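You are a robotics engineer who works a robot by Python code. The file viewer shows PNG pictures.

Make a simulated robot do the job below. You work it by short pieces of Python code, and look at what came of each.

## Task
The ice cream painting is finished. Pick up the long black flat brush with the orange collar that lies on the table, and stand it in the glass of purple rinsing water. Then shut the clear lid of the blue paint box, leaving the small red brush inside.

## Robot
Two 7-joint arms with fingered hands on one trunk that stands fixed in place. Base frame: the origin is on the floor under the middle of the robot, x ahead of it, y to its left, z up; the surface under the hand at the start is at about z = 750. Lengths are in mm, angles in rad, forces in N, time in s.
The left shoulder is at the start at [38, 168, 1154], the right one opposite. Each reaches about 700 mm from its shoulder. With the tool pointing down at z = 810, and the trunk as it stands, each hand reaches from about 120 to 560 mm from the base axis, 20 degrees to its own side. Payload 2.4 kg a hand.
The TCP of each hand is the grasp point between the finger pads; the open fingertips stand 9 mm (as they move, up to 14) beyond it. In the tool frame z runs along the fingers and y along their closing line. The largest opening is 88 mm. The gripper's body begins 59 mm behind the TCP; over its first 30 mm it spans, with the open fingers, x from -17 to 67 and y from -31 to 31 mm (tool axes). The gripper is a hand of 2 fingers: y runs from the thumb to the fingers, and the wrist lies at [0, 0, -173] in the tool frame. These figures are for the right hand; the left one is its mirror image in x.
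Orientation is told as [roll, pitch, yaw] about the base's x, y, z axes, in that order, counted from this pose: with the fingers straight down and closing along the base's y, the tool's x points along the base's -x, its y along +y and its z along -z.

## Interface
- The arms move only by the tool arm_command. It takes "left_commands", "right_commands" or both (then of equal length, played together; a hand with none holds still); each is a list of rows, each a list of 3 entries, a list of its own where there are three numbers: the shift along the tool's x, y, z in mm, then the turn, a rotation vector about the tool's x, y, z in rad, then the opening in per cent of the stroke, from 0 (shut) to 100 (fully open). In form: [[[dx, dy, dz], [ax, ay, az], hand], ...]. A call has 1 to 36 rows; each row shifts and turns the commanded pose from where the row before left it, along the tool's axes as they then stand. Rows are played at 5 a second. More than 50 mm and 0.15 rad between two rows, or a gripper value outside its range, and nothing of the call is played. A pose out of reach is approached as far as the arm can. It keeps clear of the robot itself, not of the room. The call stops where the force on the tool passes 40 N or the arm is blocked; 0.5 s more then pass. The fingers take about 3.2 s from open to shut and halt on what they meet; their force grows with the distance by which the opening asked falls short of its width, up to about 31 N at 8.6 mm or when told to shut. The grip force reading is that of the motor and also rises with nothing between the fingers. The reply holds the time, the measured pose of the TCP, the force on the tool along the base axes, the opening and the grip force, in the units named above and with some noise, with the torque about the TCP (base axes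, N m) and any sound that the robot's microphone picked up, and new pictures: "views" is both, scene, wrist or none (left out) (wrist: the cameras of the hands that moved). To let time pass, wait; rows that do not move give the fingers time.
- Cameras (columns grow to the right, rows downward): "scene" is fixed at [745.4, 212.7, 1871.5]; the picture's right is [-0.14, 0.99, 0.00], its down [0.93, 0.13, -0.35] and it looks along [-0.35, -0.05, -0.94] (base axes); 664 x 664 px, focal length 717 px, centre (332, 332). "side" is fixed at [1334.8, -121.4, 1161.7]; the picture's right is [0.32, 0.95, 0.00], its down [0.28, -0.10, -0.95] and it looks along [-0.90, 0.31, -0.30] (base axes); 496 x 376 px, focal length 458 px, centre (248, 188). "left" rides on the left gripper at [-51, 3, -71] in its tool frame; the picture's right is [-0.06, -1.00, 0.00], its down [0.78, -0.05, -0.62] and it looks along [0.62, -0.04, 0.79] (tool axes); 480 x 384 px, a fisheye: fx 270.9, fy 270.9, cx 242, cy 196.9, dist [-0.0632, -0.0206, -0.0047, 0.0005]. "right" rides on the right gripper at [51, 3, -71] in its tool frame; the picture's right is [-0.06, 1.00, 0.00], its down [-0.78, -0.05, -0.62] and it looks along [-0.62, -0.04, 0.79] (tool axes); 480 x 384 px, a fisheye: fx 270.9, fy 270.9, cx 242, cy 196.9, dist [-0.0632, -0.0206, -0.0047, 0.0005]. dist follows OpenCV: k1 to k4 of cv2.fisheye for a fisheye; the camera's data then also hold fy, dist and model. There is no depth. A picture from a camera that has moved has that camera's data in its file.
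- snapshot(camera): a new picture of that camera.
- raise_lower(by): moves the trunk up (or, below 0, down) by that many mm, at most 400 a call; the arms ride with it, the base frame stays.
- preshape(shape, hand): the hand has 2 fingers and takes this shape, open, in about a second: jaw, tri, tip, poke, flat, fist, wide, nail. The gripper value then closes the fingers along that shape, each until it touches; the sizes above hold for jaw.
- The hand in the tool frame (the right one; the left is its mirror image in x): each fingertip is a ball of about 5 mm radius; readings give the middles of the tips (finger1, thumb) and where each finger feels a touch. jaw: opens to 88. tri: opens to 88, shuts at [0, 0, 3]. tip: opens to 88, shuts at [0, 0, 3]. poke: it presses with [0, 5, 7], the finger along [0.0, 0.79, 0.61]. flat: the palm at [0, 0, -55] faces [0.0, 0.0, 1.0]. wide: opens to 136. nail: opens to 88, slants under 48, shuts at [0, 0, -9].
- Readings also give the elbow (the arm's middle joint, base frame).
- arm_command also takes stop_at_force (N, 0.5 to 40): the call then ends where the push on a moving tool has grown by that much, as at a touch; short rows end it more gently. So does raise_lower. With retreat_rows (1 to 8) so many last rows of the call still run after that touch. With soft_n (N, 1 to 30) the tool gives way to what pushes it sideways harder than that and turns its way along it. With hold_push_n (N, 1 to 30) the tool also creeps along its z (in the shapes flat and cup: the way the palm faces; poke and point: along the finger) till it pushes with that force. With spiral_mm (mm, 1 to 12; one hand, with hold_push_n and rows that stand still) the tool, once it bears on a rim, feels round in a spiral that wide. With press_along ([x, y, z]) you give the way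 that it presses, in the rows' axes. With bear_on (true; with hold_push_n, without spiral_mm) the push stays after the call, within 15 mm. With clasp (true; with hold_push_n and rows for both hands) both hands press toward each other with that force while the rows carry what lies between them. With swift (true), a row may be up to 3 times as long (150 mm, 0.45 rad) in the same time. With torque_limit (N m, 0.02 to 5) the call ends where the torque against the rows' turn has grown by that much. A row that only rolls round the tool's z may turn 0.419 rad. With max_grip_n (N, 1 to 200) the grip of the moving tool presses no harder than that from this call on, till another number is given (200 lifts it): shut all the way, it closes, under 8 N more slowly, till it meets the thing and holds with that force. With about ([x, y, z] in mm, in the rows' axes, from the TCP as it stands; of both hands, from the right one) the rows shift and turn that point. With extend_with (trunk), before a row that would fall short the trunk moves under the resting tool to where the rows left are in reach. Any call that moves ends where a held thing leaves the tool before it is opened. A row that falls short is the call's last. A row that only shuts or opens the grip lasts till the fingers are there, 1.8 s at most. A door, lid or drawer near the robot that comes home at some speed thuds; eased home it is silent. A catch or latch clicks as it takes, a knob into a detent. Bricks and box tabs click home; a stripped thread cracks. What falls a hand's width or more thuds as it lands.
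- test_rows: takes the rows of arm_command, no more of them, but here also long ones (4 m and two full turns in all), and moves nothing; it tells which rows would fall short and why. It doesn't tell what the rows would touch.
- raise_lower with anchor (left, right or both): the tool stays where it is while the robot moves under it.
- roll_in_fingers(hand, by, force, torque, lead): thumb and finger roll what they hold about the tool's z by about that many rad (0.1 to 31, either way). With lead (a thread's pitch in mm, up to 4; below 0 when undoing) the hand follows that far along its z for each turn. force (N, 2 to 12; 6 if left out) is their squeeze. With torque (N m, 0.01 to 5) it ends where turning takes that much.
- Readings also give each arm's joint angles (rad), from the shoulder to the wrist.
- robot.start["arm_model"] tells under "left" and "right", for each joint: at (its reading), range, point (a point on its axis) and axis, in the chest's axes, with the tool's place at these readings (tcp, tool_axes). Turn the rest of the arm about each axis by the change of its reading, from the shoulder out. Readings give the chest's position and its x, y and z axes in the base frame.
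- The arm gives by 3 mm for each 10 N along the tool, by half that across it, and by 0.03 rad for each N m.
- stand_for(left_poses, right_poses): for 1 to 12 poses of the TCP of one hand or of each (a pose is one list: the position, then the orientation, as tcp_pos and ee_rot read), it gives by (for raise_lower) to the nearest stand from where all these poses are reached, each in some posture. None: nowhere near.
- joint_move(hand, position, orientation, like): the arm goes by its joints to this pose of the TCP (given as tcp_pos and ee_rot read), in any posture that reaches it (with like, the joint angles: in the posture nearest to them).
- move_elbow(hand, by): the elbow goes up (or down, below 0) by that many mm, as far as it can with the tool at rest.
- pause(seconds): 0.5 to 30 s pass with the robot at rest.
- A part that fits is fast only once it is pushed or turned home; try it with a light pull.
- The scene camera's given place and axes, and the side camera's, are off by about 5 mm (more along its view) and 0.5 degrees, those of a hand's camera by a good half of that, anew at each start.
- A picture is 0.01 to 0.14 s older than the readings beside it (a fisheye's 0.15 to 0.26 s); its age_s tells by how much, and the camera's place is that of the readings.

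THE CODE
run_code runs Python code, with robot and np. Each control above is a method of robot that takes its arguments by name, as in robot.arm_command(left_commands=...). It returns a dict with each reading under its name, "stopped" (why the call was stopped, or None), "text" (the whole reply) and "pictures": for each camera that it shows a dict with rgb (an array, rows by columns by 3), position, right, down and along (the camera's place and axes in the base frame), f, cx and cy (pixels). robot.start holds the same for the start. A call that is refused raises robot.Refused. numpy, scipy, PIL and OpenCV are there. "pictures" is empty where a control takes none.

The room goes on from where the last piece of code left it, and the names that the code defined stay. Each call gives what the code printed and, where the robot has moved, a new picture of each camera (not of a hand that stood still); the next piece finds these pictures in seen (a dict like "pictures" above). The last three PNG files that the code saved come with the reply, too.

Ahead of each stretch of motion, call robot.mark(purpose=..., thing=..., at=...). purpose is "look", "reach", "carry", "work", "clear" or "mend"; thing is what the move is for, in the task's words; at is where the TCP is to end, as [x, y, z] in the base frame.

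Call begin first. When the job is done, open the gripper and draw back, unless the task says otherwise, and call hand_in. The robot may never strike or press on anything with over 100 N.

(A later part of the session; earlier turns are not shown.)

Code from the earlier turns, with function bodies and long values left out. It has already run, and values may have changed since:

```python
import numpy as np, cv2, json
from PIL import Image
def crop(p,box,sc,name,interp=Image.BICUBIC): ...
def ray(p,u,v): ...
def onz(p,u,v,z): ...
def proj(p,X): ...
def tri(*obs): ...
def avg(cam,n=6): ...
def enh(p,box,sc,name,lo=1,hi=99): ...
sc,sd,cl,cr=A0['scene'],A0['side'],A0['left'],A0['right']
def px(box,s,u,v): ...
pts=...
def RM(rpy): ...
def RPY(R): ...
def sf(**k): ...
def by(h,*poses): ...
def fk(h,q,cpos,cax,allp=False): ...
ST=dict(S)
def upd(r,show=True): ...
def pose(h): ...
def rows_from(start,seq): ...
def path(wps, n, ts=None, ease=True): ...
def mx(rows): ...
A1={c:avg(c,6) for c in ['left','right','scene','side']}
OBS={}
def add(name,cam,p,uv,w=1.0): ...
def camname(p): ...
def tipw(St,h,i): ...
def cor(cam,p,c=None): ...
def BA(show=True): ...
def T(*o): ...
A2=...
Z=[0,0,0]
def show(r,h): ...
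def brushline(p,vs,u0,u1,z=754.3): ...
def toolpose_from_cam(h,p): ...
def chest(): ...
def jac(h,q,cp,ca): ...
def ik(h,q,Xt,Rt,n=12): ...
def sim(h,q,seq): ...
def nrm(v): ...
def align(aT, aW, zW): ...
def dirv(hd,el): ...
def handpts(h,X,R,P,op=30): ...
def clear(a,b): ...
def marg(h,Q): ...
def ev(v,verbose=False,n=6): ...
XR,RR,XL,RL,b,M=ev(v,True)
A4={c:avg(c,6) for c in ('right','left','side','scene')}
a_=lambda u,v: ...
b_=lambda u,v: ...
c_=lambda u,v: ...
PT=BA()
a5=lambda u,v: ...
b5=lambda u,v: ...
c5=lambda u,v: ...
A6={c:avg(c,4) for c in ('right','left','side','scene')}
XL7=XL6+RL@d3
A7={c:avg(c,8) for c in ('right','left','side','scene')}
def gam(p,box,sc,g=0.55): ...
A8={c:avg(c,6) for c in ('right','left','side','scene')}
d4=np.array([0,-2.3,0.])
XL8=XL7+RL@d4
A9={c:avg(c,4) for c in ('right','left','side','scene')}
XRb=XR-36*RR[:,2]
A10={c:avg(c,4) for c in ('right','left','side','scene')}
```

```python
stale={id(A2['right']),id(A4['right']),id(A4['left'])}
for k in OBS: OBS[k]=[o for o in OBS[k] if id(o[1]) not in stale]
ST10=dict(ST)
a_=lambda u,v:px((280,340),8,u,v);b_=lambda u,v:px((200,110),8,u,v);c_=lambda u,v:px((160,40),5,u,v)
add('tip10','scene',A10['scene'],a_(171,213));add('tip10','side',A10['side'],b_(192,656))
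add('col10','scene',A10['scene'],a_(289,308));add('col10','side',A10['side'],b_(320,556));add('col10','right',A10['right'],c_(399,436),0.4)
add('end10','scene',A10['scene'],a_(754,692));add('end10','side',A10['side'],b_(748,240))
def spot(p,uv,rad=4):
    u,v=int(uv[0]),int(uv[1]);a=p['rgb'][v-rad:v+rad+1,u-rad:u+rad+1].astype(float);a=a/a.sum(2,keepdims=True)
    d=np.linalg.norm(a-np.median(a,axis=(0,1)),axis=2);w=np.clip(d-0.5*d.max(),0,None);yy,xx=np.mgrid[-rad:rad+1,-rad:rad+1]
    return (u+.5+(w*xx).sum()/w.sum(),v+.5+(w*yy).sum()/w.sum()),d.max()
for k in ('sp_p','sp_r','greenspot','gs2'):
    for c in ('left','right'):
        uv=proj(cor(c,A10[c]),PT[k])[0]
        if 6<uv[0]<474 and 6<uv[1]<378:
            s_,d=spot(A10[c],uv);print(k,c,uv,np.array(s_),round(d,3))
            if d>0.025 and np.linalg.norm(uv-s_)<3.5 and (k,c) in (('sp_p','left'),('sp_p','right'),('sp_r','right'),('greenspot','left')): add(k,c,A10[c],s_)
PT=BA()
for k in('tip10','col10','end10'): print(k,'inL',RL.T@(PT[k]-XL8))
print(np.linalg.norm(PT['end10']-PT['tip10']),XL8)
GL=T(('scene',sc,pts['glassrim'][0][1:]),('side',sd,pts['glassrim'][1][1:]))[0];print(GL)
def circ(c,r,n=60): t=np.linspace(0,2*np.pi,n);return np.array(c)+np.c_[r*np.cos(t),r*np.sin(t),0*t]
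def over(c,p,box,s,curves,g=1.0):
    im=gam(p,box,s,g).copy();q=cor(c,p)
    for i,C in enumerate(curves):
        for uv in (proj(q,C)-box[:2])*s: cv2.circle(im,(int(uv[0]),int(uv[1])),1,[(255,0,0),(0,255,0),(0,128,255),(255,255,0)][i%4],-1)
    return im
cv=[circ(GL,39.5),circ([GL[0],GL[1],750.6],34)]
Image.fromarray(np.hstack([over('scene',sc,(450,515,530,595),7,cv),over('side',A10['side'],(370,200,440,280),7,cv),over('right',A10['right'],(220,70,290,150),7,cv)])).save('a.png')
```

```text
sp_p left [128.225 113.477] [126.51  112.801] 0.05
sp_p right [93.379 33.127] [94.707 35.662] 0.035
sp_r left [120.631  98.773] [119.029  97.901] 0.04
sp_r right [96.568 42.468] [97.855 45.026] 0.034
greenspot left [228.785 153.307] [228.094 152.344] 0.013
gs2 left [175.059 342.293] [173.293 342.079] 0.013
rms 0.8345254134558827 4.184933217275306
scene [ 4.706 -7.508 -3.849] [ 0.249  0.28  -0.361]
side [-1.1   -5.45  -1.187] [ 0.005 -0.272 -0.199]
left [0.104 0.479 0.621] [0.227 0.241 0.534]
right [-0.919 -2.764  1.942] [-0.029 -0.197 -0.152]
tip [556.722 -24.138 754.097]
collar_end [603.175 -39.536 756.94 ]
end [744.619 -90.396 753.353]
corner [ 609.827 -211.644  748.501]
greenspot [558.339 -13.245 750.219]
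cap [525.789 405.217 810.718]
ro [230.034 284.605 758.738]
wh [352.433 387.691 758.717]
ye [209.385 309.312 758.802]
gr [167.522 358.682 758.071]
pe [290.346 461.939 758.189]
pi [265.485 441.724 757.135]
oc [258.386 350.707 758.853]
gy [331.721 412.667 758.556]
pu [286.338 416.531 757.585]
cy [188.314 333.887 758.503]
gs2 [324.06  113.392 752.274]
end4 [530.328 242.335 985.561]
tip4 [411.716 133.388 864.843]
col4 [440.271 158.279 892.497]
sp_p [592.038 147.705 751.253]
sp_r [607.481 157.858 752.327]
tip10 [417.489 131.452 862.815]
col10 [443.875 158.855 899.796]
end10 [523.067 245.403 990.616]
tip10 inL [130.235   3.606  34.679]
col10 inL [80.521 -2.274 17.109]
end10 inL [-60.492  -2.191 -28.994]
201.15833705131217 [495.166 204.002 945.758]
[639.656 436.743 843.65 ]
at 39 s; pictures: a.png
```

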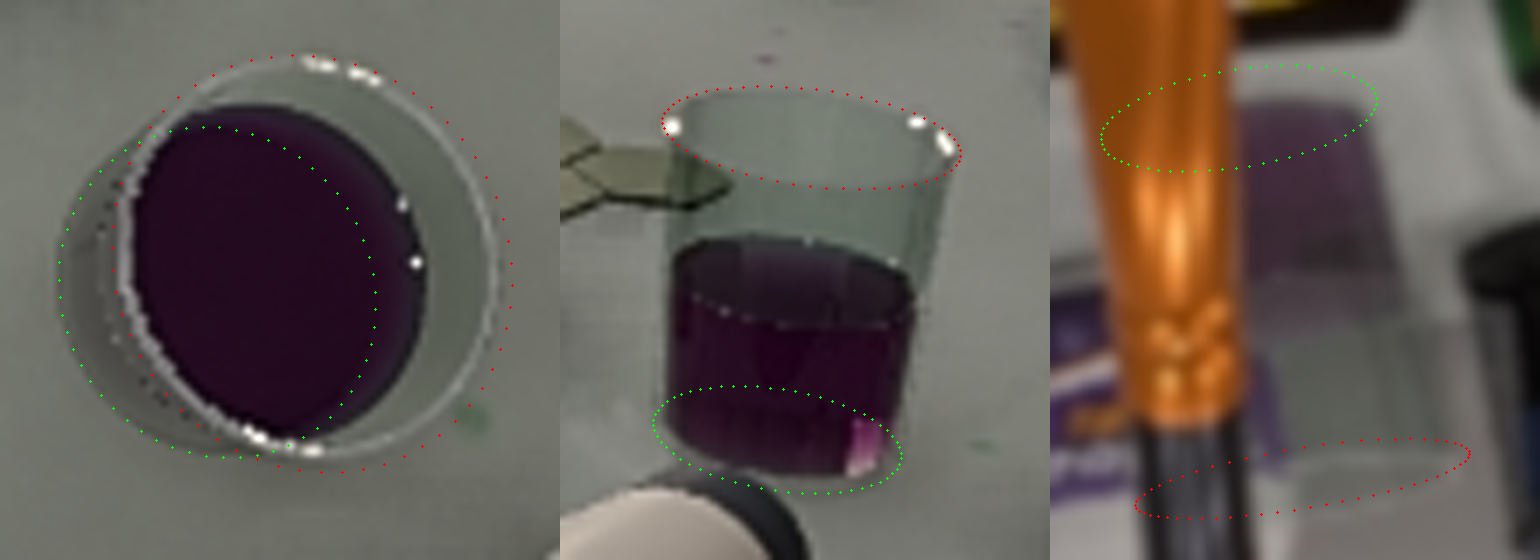

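```python
print('shelf',T(('scene',sc,(528,596)),('right',A10['right'],(234,337))))
print('spray collar',T(('scene',sc,(545,633)),('side',sd,px((330,0),3,430,585))))
GL=np.array([639.4,436.3,844.])
tipL=RL.T@(PT['tip10']-XL8);endL=RL.T@(PT['end10']-XL8);bL=nrm(endL-tipL)
hdg=-1.15;eh=dirv(hdg,0)
def brushpose(off,z,lean,g=0):
    R=align(bL,dirv(hdg,np.pi/2-lean),dirv(0.40,-0.4));tipw_=np.array([GL[0],GL[1],z])+off*eh
    return (tipw_-R@tipL,R,g)
HV=brushpose(-8,868,np.radians(24));FIN=brushpose(-24,758,np.radians(32))
n=16
seqL=path([(XL8,RL,0),HV],n)
seqL=[(X+[0,0,14*np.sin(np.pi*(i+1)/n)],R,g) for i,(X,R,g) in enumerate(seqL)]
XRr=np.array([405,-50,890.]);RRr=RM([0,-0.4,0.95])
seqR=path([(XRb,RR,40),(XRr,RRr,100)],n)
print([tuple((X+R@tipL).round()) for X,R,g in seqL][1::2])
Qr,er,Pr=sim('right',ST['right_joint angles'],seqR);Ql,el,Pl=sim('left',ST['left_joint angles'],seqL+path([HV,FIN],6))
print(Qr[-1],er,Ql[n],Ql[-1],el,Pl[:,3,2].round(),Pl[-1,5],FIN[0],FIN[1][:,2])
for i in range(0,6):
    br=(np.array([seqL[i][0]+seqL[i][1]@(tipL+bL*s) for s in range(0,201,10)]),np.full(21,4.))
    print(round(clear(br,handpts('right',*seqR[i][:2],Pr[i],seqR[i][2]*.88))),end=' ')
rowsL=rows_from((XL8,RL),seqL);rowsR=rows_from((XRb,RR),seqR);print(mx(rowsL),mx(rowsR))
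print(robot.test_rows(left_commands=rows_from((XL8,RL),seqL+path([HV,FIN],6)),right_commands=rowsR+[[Z,Z,100]]*6)['text'])
```

```text
shelf (array([ 712.339,  388.778, 1194.536]), [7.5, 7.5])
spray collar (array([736.07 , 491.425, 917.972]), [3.5, 3.5])
[(np.float64(437.0), np.float64(154.0), np.float64(863.0)), (np.float64(464.0), np.float64(187.0), np.float64(861.0)), (np.float64(497.0), np.float64(230.0), np.float64(859.0)), (np.float64(532.0), np.float64(279.0), np.float64(858.0)), (np.float64(566.0), np.float64(329.0), np.float64(860.0)), (np.float64(596.0), np.float64(376.0), np.float64(863.0)), (np.float64(620.0), np.float64(416.0), np.float64(866.0)), (np.float64(636.0), np.float64(444.0), np.float64(868.0))]
[ 1.931  0.727 -1.226  2.035  1.706 -1.539 -1.17 ] 0.0008973156034047708 [ 1.775  0.724 -0.852  0.955  0.576 -1.022  1.636] [ 1.497  0.814 -0.91   1.109  0.479 -0.88   1.741] 2.7392149757831137e-05 [860. 867. 874. 882. 890. 897. 904. 910. 916. 921. 925. 928. 930. 932. 934. 935. 926. 915. 903. 892. 884. 878.] [519.661 333.4   938.123] [666.763 395.214 871.258] [ 0.85   0.357 -0.387]
43 56 75 100 132 169 (np.float64(20.387950308427047), np.float64(0.10405086520193033)) (np.float64(15.824899151694984), np.float64(0.04285642200085644))
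every row is in reach
left fingertips at the last pose, as now bent (base frame): [[657.0, 397.0, 879.0], [658.0, 386.0, 873.0]]
right fingertips at the last pose, as now bent (base frame): [[386.0, -39.0, 898.0], [424.0, -67.0, 899.0]]
at 39 s; pictures: scene, side
```

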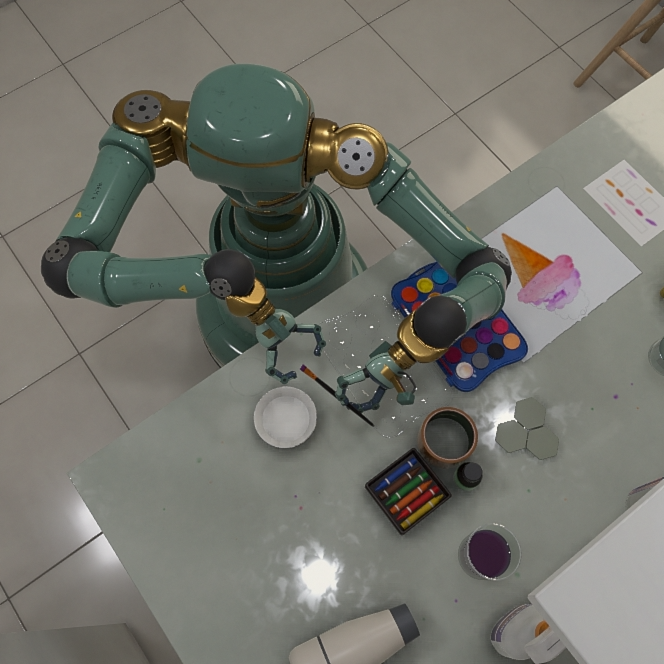

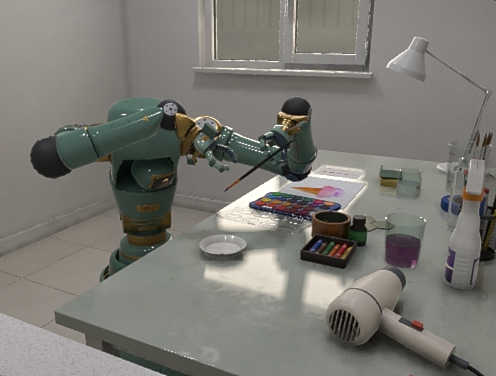

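```python
seqL=path([(XL8,RL,0),HV],n)
seqL=[(X+[0,0,24*np.sin(np.pi*(i+1)/n)],R,g) for i,(X,R,g) in enumerate(seqL)]
rowsL=rows_from((XL8,RL),seqL)+[[Z,Z,0]]
robot.mark(purpose='carry',thing='long black flat brush with the orange collar',at=FIN[0].tolist())
r=upd(robot.arm_command(left_commands=rowsL,right_commands=rowsR+[[Z,Z,100]]))
A11={c:avg(c,5) for c in ('right','left','side','scene')};ST11=dict(ST)
crop(A11['scene'],(420,480,560,620),7,'a.png')
crop(A11['side'],(340,80,480,280),5,'b.png')
crop(A11['left'],(160,180,340,370),5,'c.png')
```

```text
time_s: 42.8
left_tcp_pos: [665.8, 395.0, 992.6]
left_ee_rot: [0.801, -1.023, -0.492]
left_wrist_force: [0.1, 0.2, 0.0]
left_moment: [0.02, -0.02, -0.01]
left_gripper_width: 3.3
left_grip_force: 4.7
left_shape: nail
left_fingertips: [[-0.2, 5.9, -9.1], [-0.2, -7.1, -9.3]]
left_touch: [[0.9, 2.6, -8.9], [0.1, -3.7, -9.0]]
left_joint angles: [1.77, 0.724, -0.84, 0.969, 0.567, -1.035, 1.637]
left_elbow: [289.7, 332.0, 937.4]
right_tcp_pos: [408.1, -50.6, 890.1]
right_ee_rot: [0.008, -0.399, 0.945]
right_wrist_force: [0.1, 0.8, 0.1]
right_moment: [-0.01, 0.01, 0.0]
right_gripper_width: 85.4
right_grip_force: 0.2
right_shape: nail
right_fingertips: [[-0.1, 49.4, 2.5], [0.2, -49.8, 2.8]]
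right_joint angles: [1.922, 0.73, -1.211, 2.028, 1.707, -1.548, -1.175]
right_elbow: [291.0, -331.5, 960.2]
left joints allow a turn about the tool's z of: [4.887, -2.443]
right joints allow a turn about the tool's z of: [4.189, -1.745]
trunk travel left (down, up): [-154.0, 696.0]
chest position: [61.7, 0.6, 926.8]
chest axes: [[0.9739, -0.0001, -0.227], [0.0, 1.0, -0.0005], [0.227, 0.0005, 0.9739]]
at 43 s; pictures: scene, right, left, side, a.png, b.png, c.png
```

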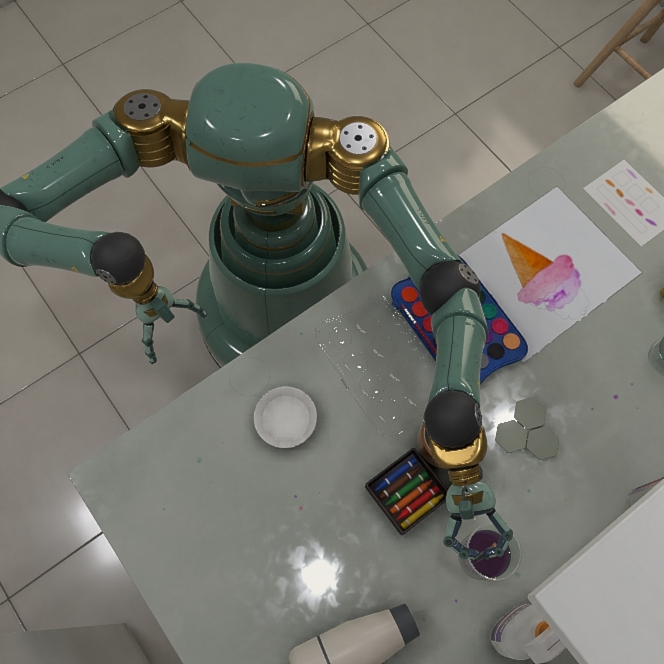

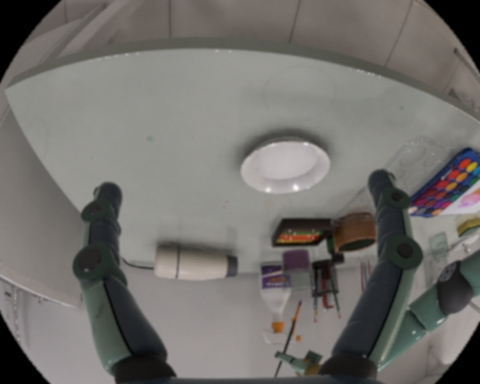

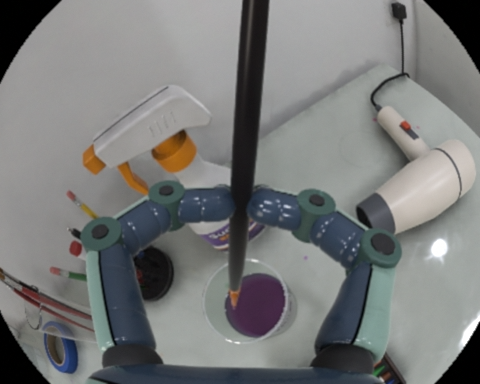

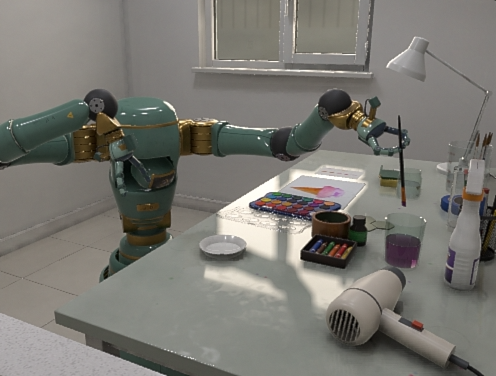

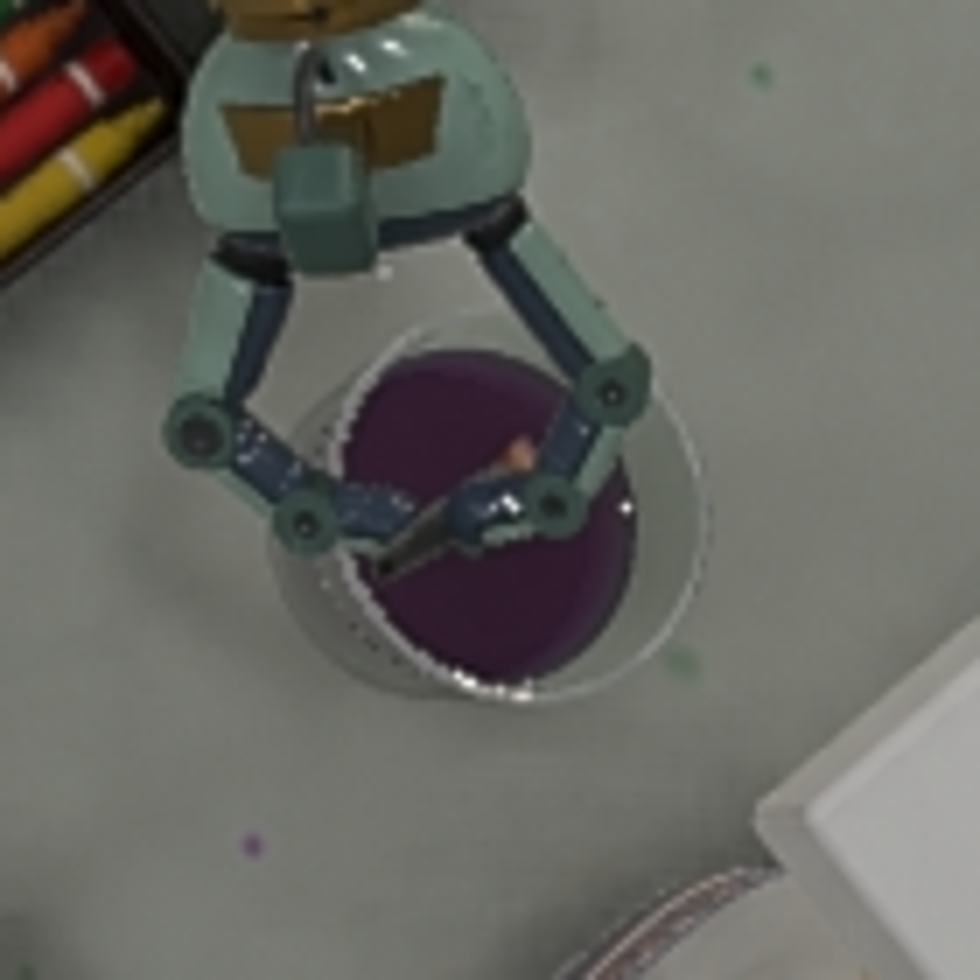

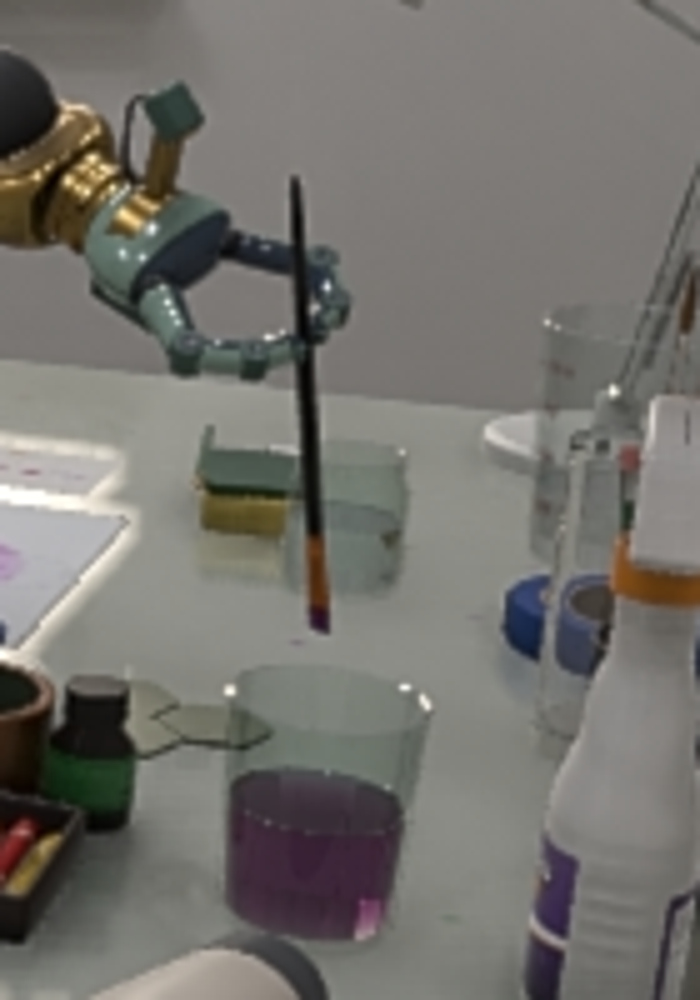

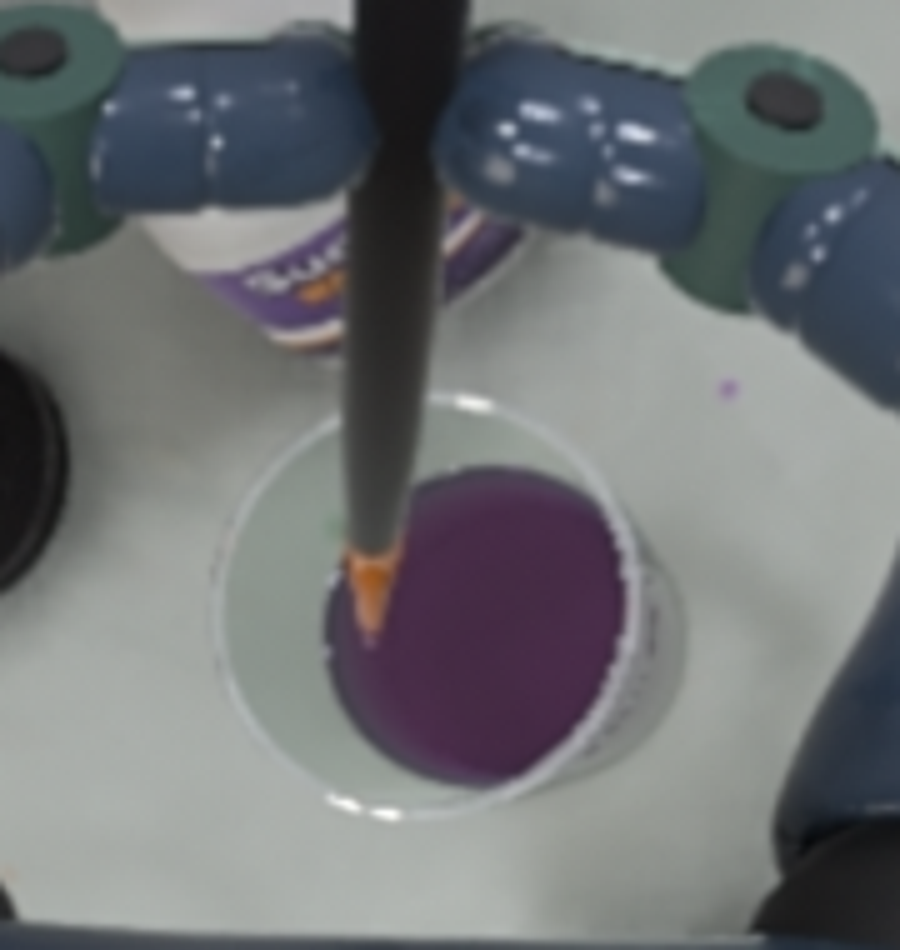

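```python
a_=lambda u,v:px((420,480),7,u,v);b_=lambda u,v:px((340,80),5,u,v);c_=lambda u,v:px((160,180),5,u,v)
tp,rs=T(('side',A11['side'],b_(320,631)),('left',A11['left'],c_(370,625)),('scene',A11['scene'],a_(530,455)))
en,rs2=T(('side',A11['side'],b_(295,175)),('scene',A11['scene'],a_(380,570)))
rim,rs3=T(('side',A11['side'],b_(329,698)),('left',A11['left'],c_(427,606)),('scene',A11['scene'],a_(519,503)))
print(tp,rs,HV[0]+HV[1]@tipL);print(en,rs2,HV[0]+HV[1]@endL);print(rim,rs3,np.linalg.norm(en-tp))
print(onz(cor('left',A11['left']),*c_(427,606),844))
```

```text
[632.487 434.094 869.055] [0.8, 1.3, 1.8] [636.132 443.602 868.   ]
[ 673.2    371.034 1054.663] [0.9, 0.9] [ 669.554  368.921 1051.767]
[638.838 436.728 842.779] [0.8, 0.7, 0.5] 200.21021905265692
[638.131 436.023 844.   ]
at 43 s; pictures: none, as the robot has not moved
```

```python
GL=np.array([638.8,436.5,843.])
tipL=HV[1].T@(tp-HV[0]);endL=HV[1].T@(en-HV[0]);bL=nrm(endL-tipL);print(tipL,endL)
MID=brushpose(-18,768,np.radians(29));FIN=brushpose(-22,754.5,np.radians(30.5))
seq1=path([HV,MID],9);seq2=path([MID,FIN],9,ease=False)
for X,R,g in seq1+seq2[2::3]:
    t_=X+R@tipL;d=R@bL;q=t_+d*(843-t_[2])/d[2]
    print(t_[2].round(),np.linalg.norm((t_-GL)[:2]).round(1),np.linalg.norm((q-GL)[:2]).round(1),end=' | ')
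robot.mark(purpose='carry',thing='long black flat brush with the orange collar',at=FIN[0].tolist())
r=upd(robot.arm_command(left_commands=rows_from(HV[:2],seq1)),False);print(r['stopped'],r['left_wrist_force'],r['left_gripper_width'],r['left_elbow'])
if r['stopped'] is None:
    r=upd(robot.arm_command(left_commands=rows_from(MID[:2],seq2)+[[Z,Z,0]],stop_at_force=1.5),False)
show(r,'left');print(FIN[0])
A12={c:avg(c,4) for c in ('right','left','side','scene')}
crop(A12['scene'],(420,480,560,620),7,'a.png')
Image.fromarray(np.hstack([gam(A12['side'],(350,140,450,280),6,0.8),gam(A12['right'],(240,230,340,370),6,0.8)])).save('b.png')
Image.fromarray(gam(A12['left'],(130,180,340,370),5,0.7)).save('c.png')
```

```text
[128.65   -3.829  27.822] [-64.11    0.037 -26.151]
862.0 6.5 11.9 | 851.0 6.7 9.3 | 839.0 7.5 6.1 | 825.0 9.0 3.3 | 811.0 11.0 5.3 | 798.0 13.1 10.1 | 785.0 15.1 15.3 | 775.0 16.8 20.0 | 768.0 18.0 23.6 | 763.0 19.3 25.6 | 759.0 20.7 27.8 | 754.0 22.0 30.1 | None [-0.3, 0.0, -0.5] 2.1 [268.6, 357.1, 877.6]
time_s: 47.3
left_tcp_pos: [663.7, 399.7, 868.6]
left_ee_rot: [0.98, -0.912, -0.717]
left_wrist_force: [0.5, 0.6, 0.7]
left_moment: [-0.01, -0.01, 0.01]
left_gripper_width: 2.8
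left_grip_force: 4.5
left_shape: nail
left_fingertips: [[0.4, 6.2, -10.0], [-0.2, -7.1, -9.3]]
left_touch: [[2.7, 3.1, -5.7], [-0.2, -3.2, -6.8]]
left_joint angles: [1.459, 0.855, -0.902, 1.162, 0.457, -0.817, 1.759]
left_elbow: [263.6, 357.0, 872.5]
left joints allow a turn about the tool's z of: [5.585, -4.189]
[664.549 398.5   867.458]
at 47 s; pictures: scene, left, side, a.png, b.png, c.png
```

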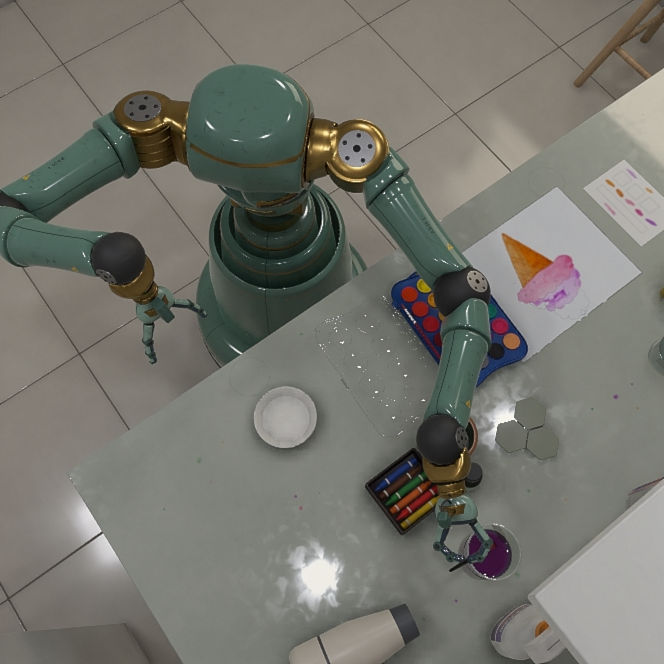

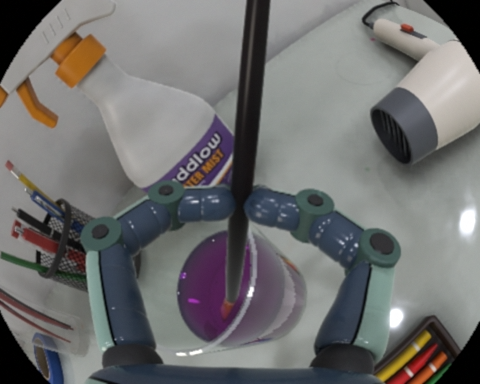

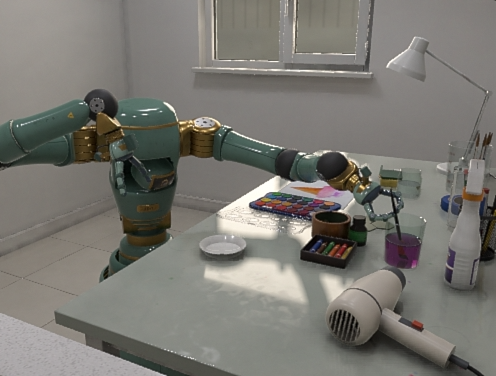

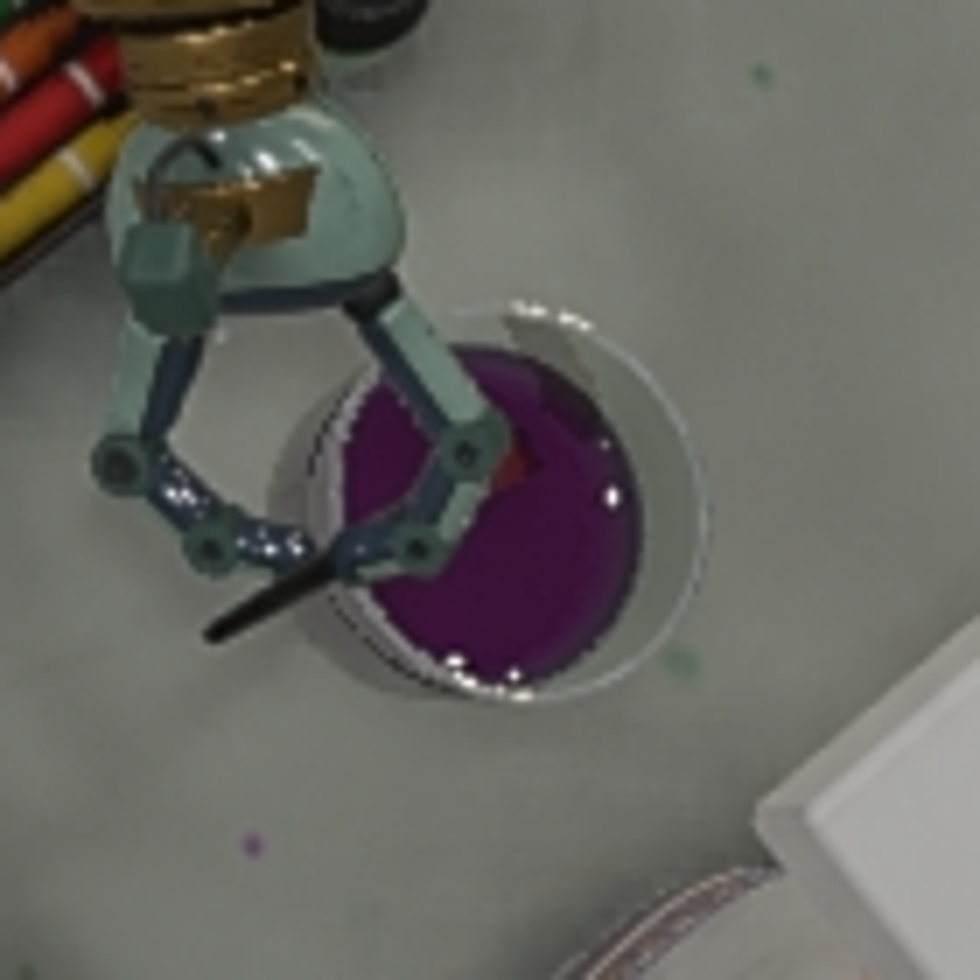

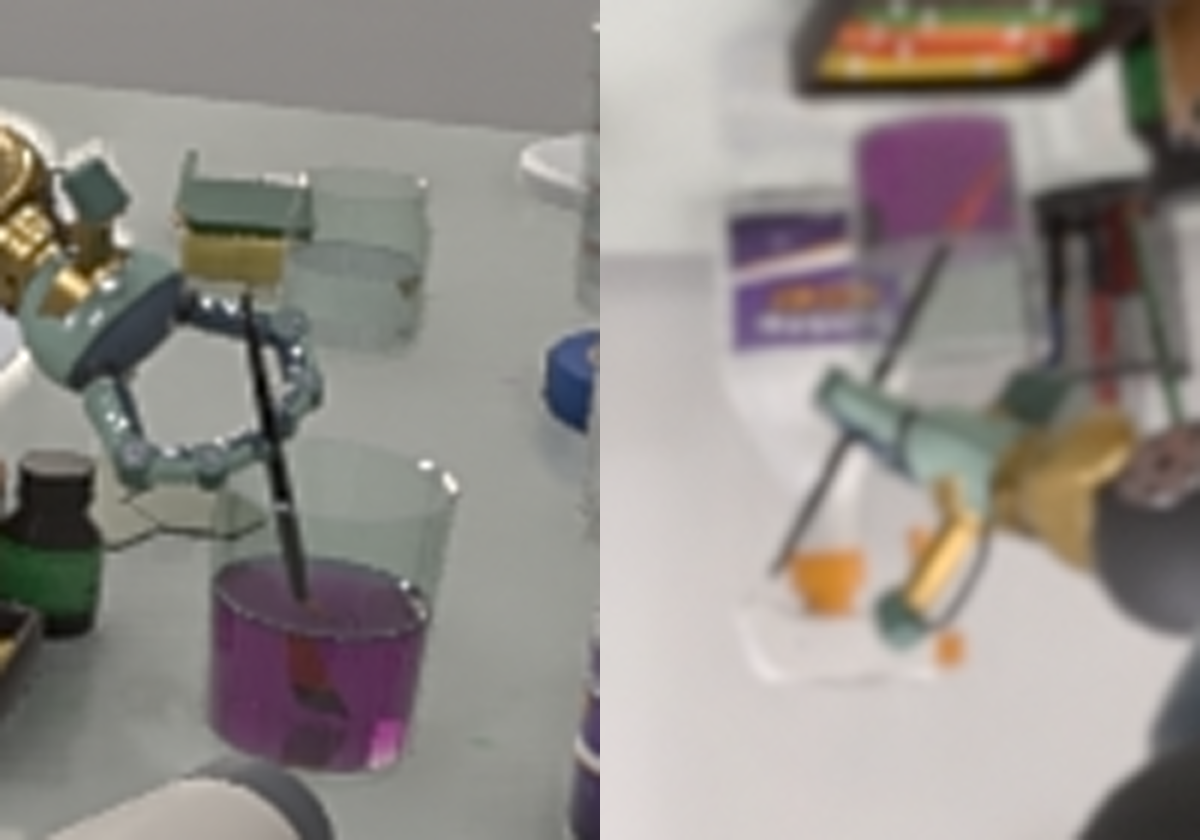

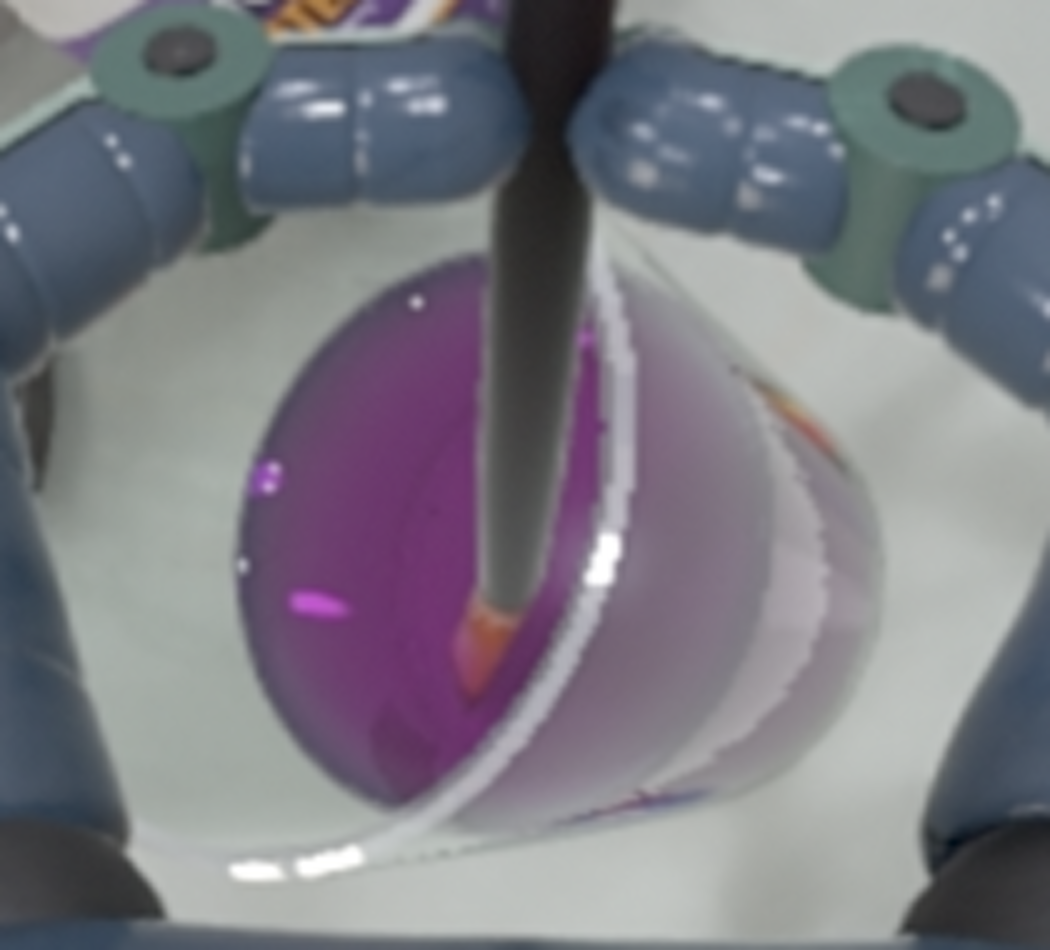

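```python
XLb=FIN[0]-45*FIN[1][:,2];RLb=FIN[1]
robot.mark(purpose='clear',thing='long black flat brush with the orange collar',at=XLb.tolist())
r=upd(robot.arm_command(left_commands=[[Z,Z,38],[[0,0,-10],Z,44],[[0,0,-20],Z,50],[[0,0,-15],Z,50],[Z,Z,50]]),False);show(r,'left')
A13={c:avg(c,4) for c in ('right','left','side','scene')}
crop(A13['scene'],(420,480,560,620),7,'a.png')
Image.fromarray(np.hstack([gam(A13['side'],(350,140,450,280),6,0.8),gam(A13['right'],(240,230,340,370),6,0.8)])).save('b.png')
enh(A13['right'],(330,110,480,250),7,'c.png',15,99.9)
```

```text
time_s: 50.2
left_tcp_pos: [624.1, 383.3, 885.1]
left_ee_rot: [0.972, -0.907, -0.707]
left_wrist_force: [0.3, 0.4, -0.2]
left_moment: [-0.02, 0.01, 0.01]
left_gripper_width: 42.4
left_grip_force: 0.1
left_shape: nail
left_fingertips: [[-0.7, 27.2, -8.9], [0.1, -28.2, -9.7]]
left_joint angles: [1.414, 0.997, -0.895, 1.466, 0.466, -0.979, 1.864]
left_elbow: [233.0, 383.0, 873.2]
left joints allow a turn about the tool's z of: [5.585, -4.363]
at 50 s; pictures: scene, left, side, a.png, b.png, c.png
```

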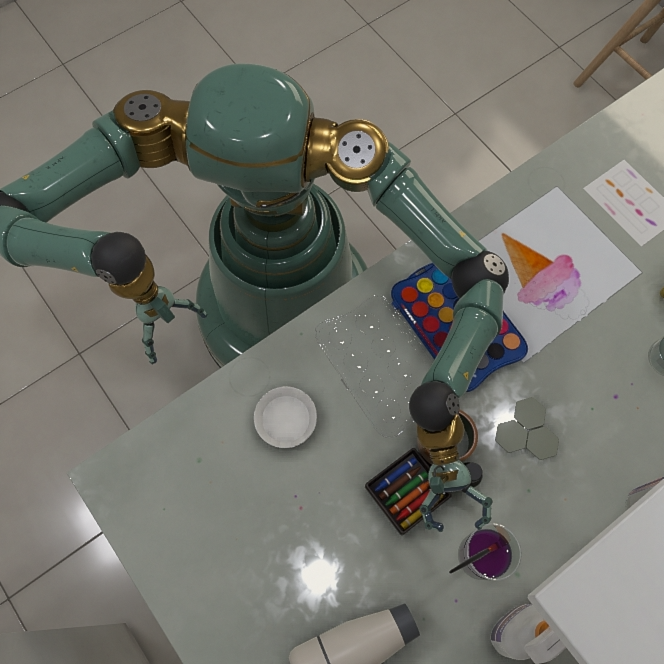

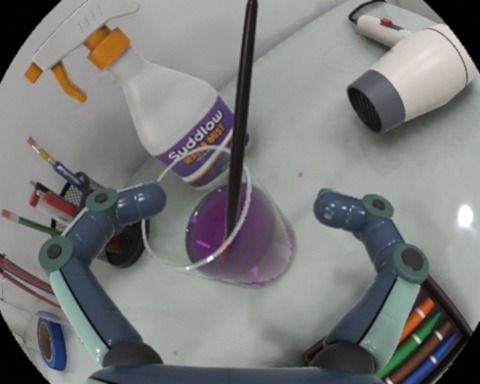

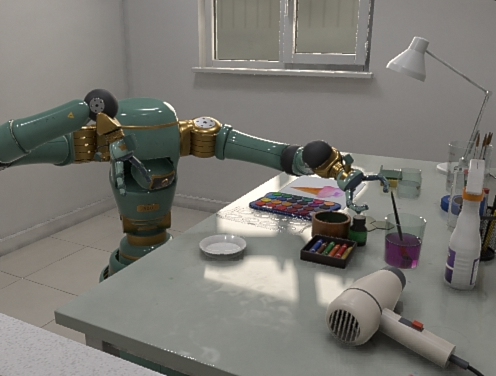

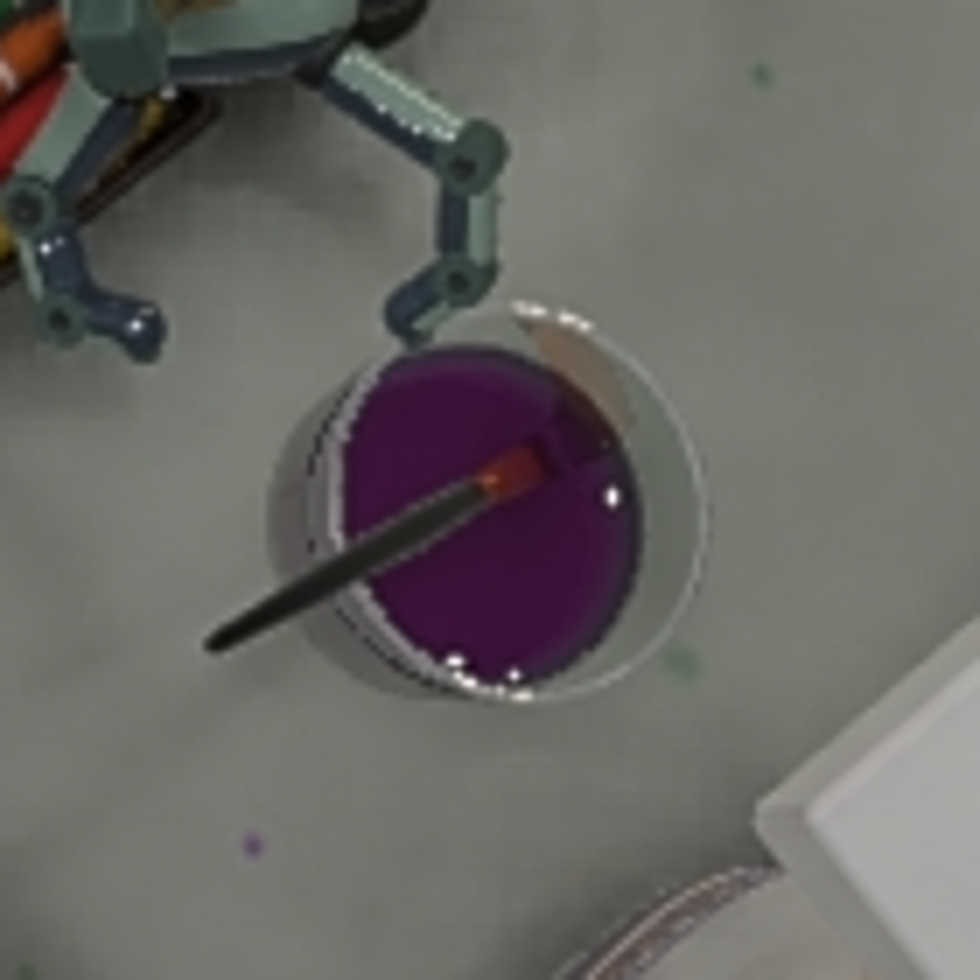

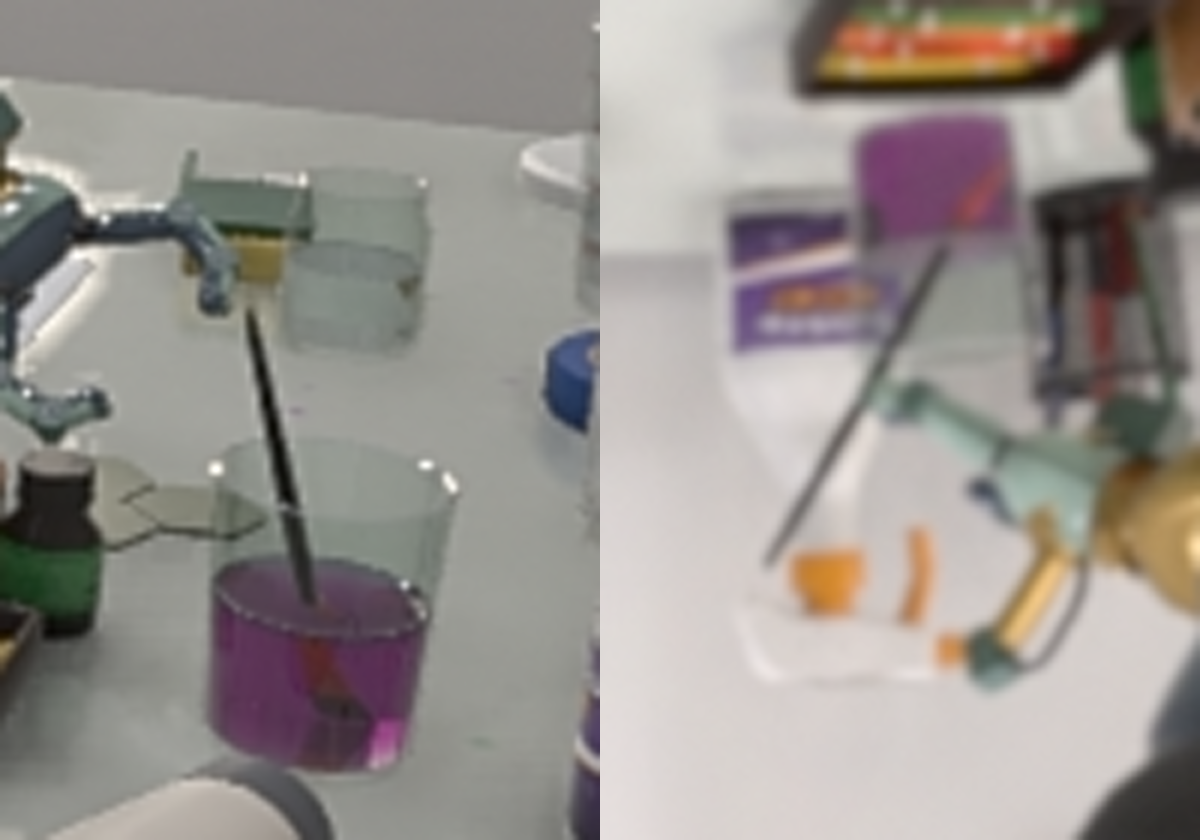

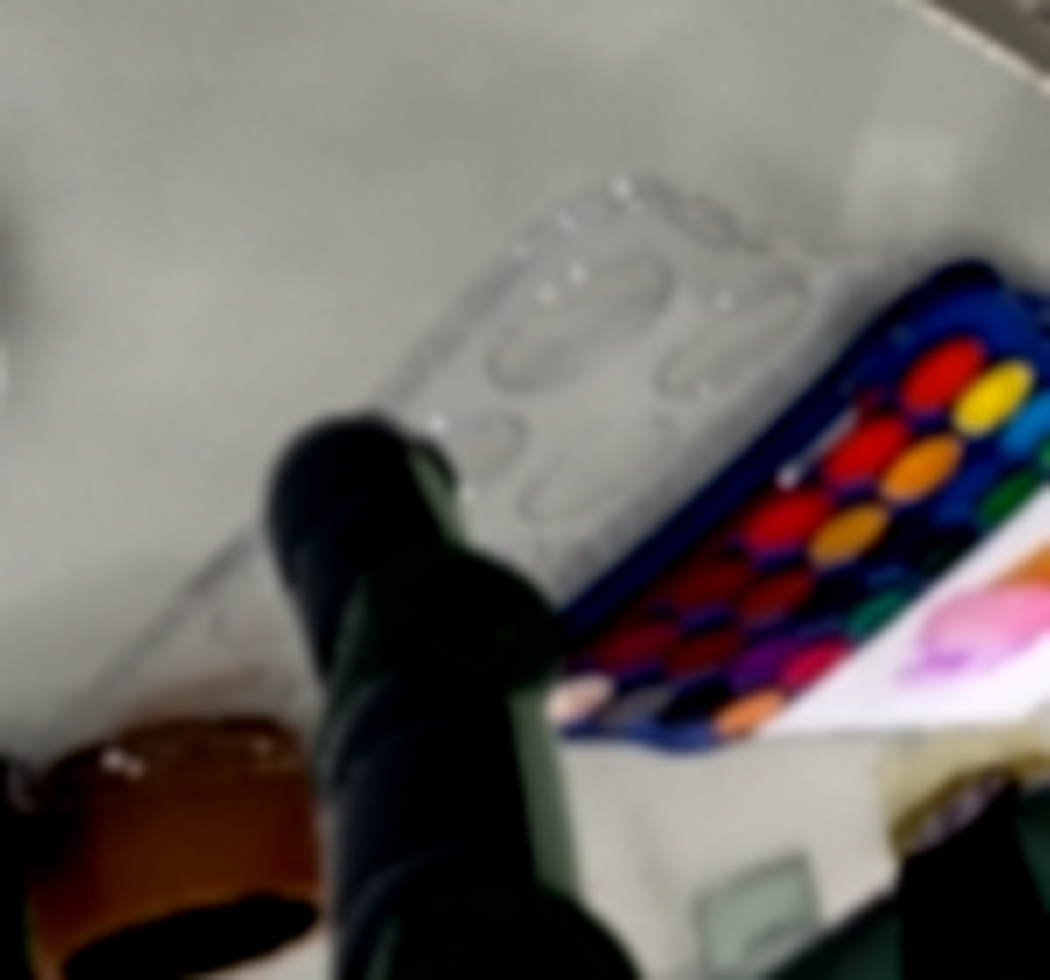

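```python
u_=nrm((PT['wh']-PT['ro'])*[1,1,0]+(PT['pe']-PT['gr'])*[1,1,0]);w_=np.array([-u_[1],u_[0],0]);ez=np.array([0,0,1.]);print(u_,w_)
h1,r1=T(('scene',sc,px((300,230),4,379,303)),('left',cl,px((100,0),4,724,352)),('left',A1['left'],px((30,0),4,1163,676)))
h2,r2=T(('scene',sc,px((300,230),4,597,609)),('left',cl,px((100,0),4,469,40)))
print(h1,r1,h2,r2)
O=(PT['ro']+PT['wh'])/2;O[2]=0
def loc(X): d=np.array(X)-O;return np.array([d@u_,d@w_,d[2]])
def wor(a): a=np.array(a,float);return O+a[...,0:1]*u_+a[...,1:2]*w_+a[...,2:3]*ez
tab,rs=T(('scene',sc,(345,384.3)),('right',cr,(354,99.3)),('right',A1['right'],(446.2,201.3)))
print(loc(h1),loc(h2),'tab',tab,loc(tab),rs)
def rect(c,p,fn,us,ws):
    U,W=np.meshgrid(us,ws,indexing='ij');Pw=fn(U.ravel(),W.ravel());uv=proj(cor(c,p),Pw)-0.5
    return cv2.remap(p['rgb'].astype(np.float32),uv[:,0].reshape(U.shape).astype(np.float32),uv[:,1].reshape(U.shape).astype(np.float32),cv2.INTER_CUBIC)
us=np.arange(-130,130,1/3);ws=np.arange(-50,140,1/3)
ims=[]
for c,p in (('left',cl),('left',A1['left']),('scene',sc)):
    im=np.clip(rect(c,p,lambda U,W:wor(np.c_[U,W,0*U+759.5]),us,ws),0,255).astype(np.uint8).copy()
    for w in range(-40,140,20): cv2.line(im,((w+50)*3,0),((w+50)*3,780),(255,255,255),1);cv2.putText(im,str(w),((w+50)*3+2,12),0,.4,(255,255,0))
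    ims.append(im)
Image.fromarray(np.hstack(ims)).save('a.png')
```

```text
[0.765 0.644 0.   ] [-0.644  0.765  0.   ]
[253.928 262.925 759.342] [1.1, 1.1, 0.8] [374.171 365.696 752.325] [0.4, 0.4]
[-75.689 -32.008 759.342] [ 82.484 -30.79  752.325] tab [410.335 198.824 782.373] [   2.716 -181.757  782.373] [1.1, 0.6, 1.7]
at 50 s; pictures: a.png
```

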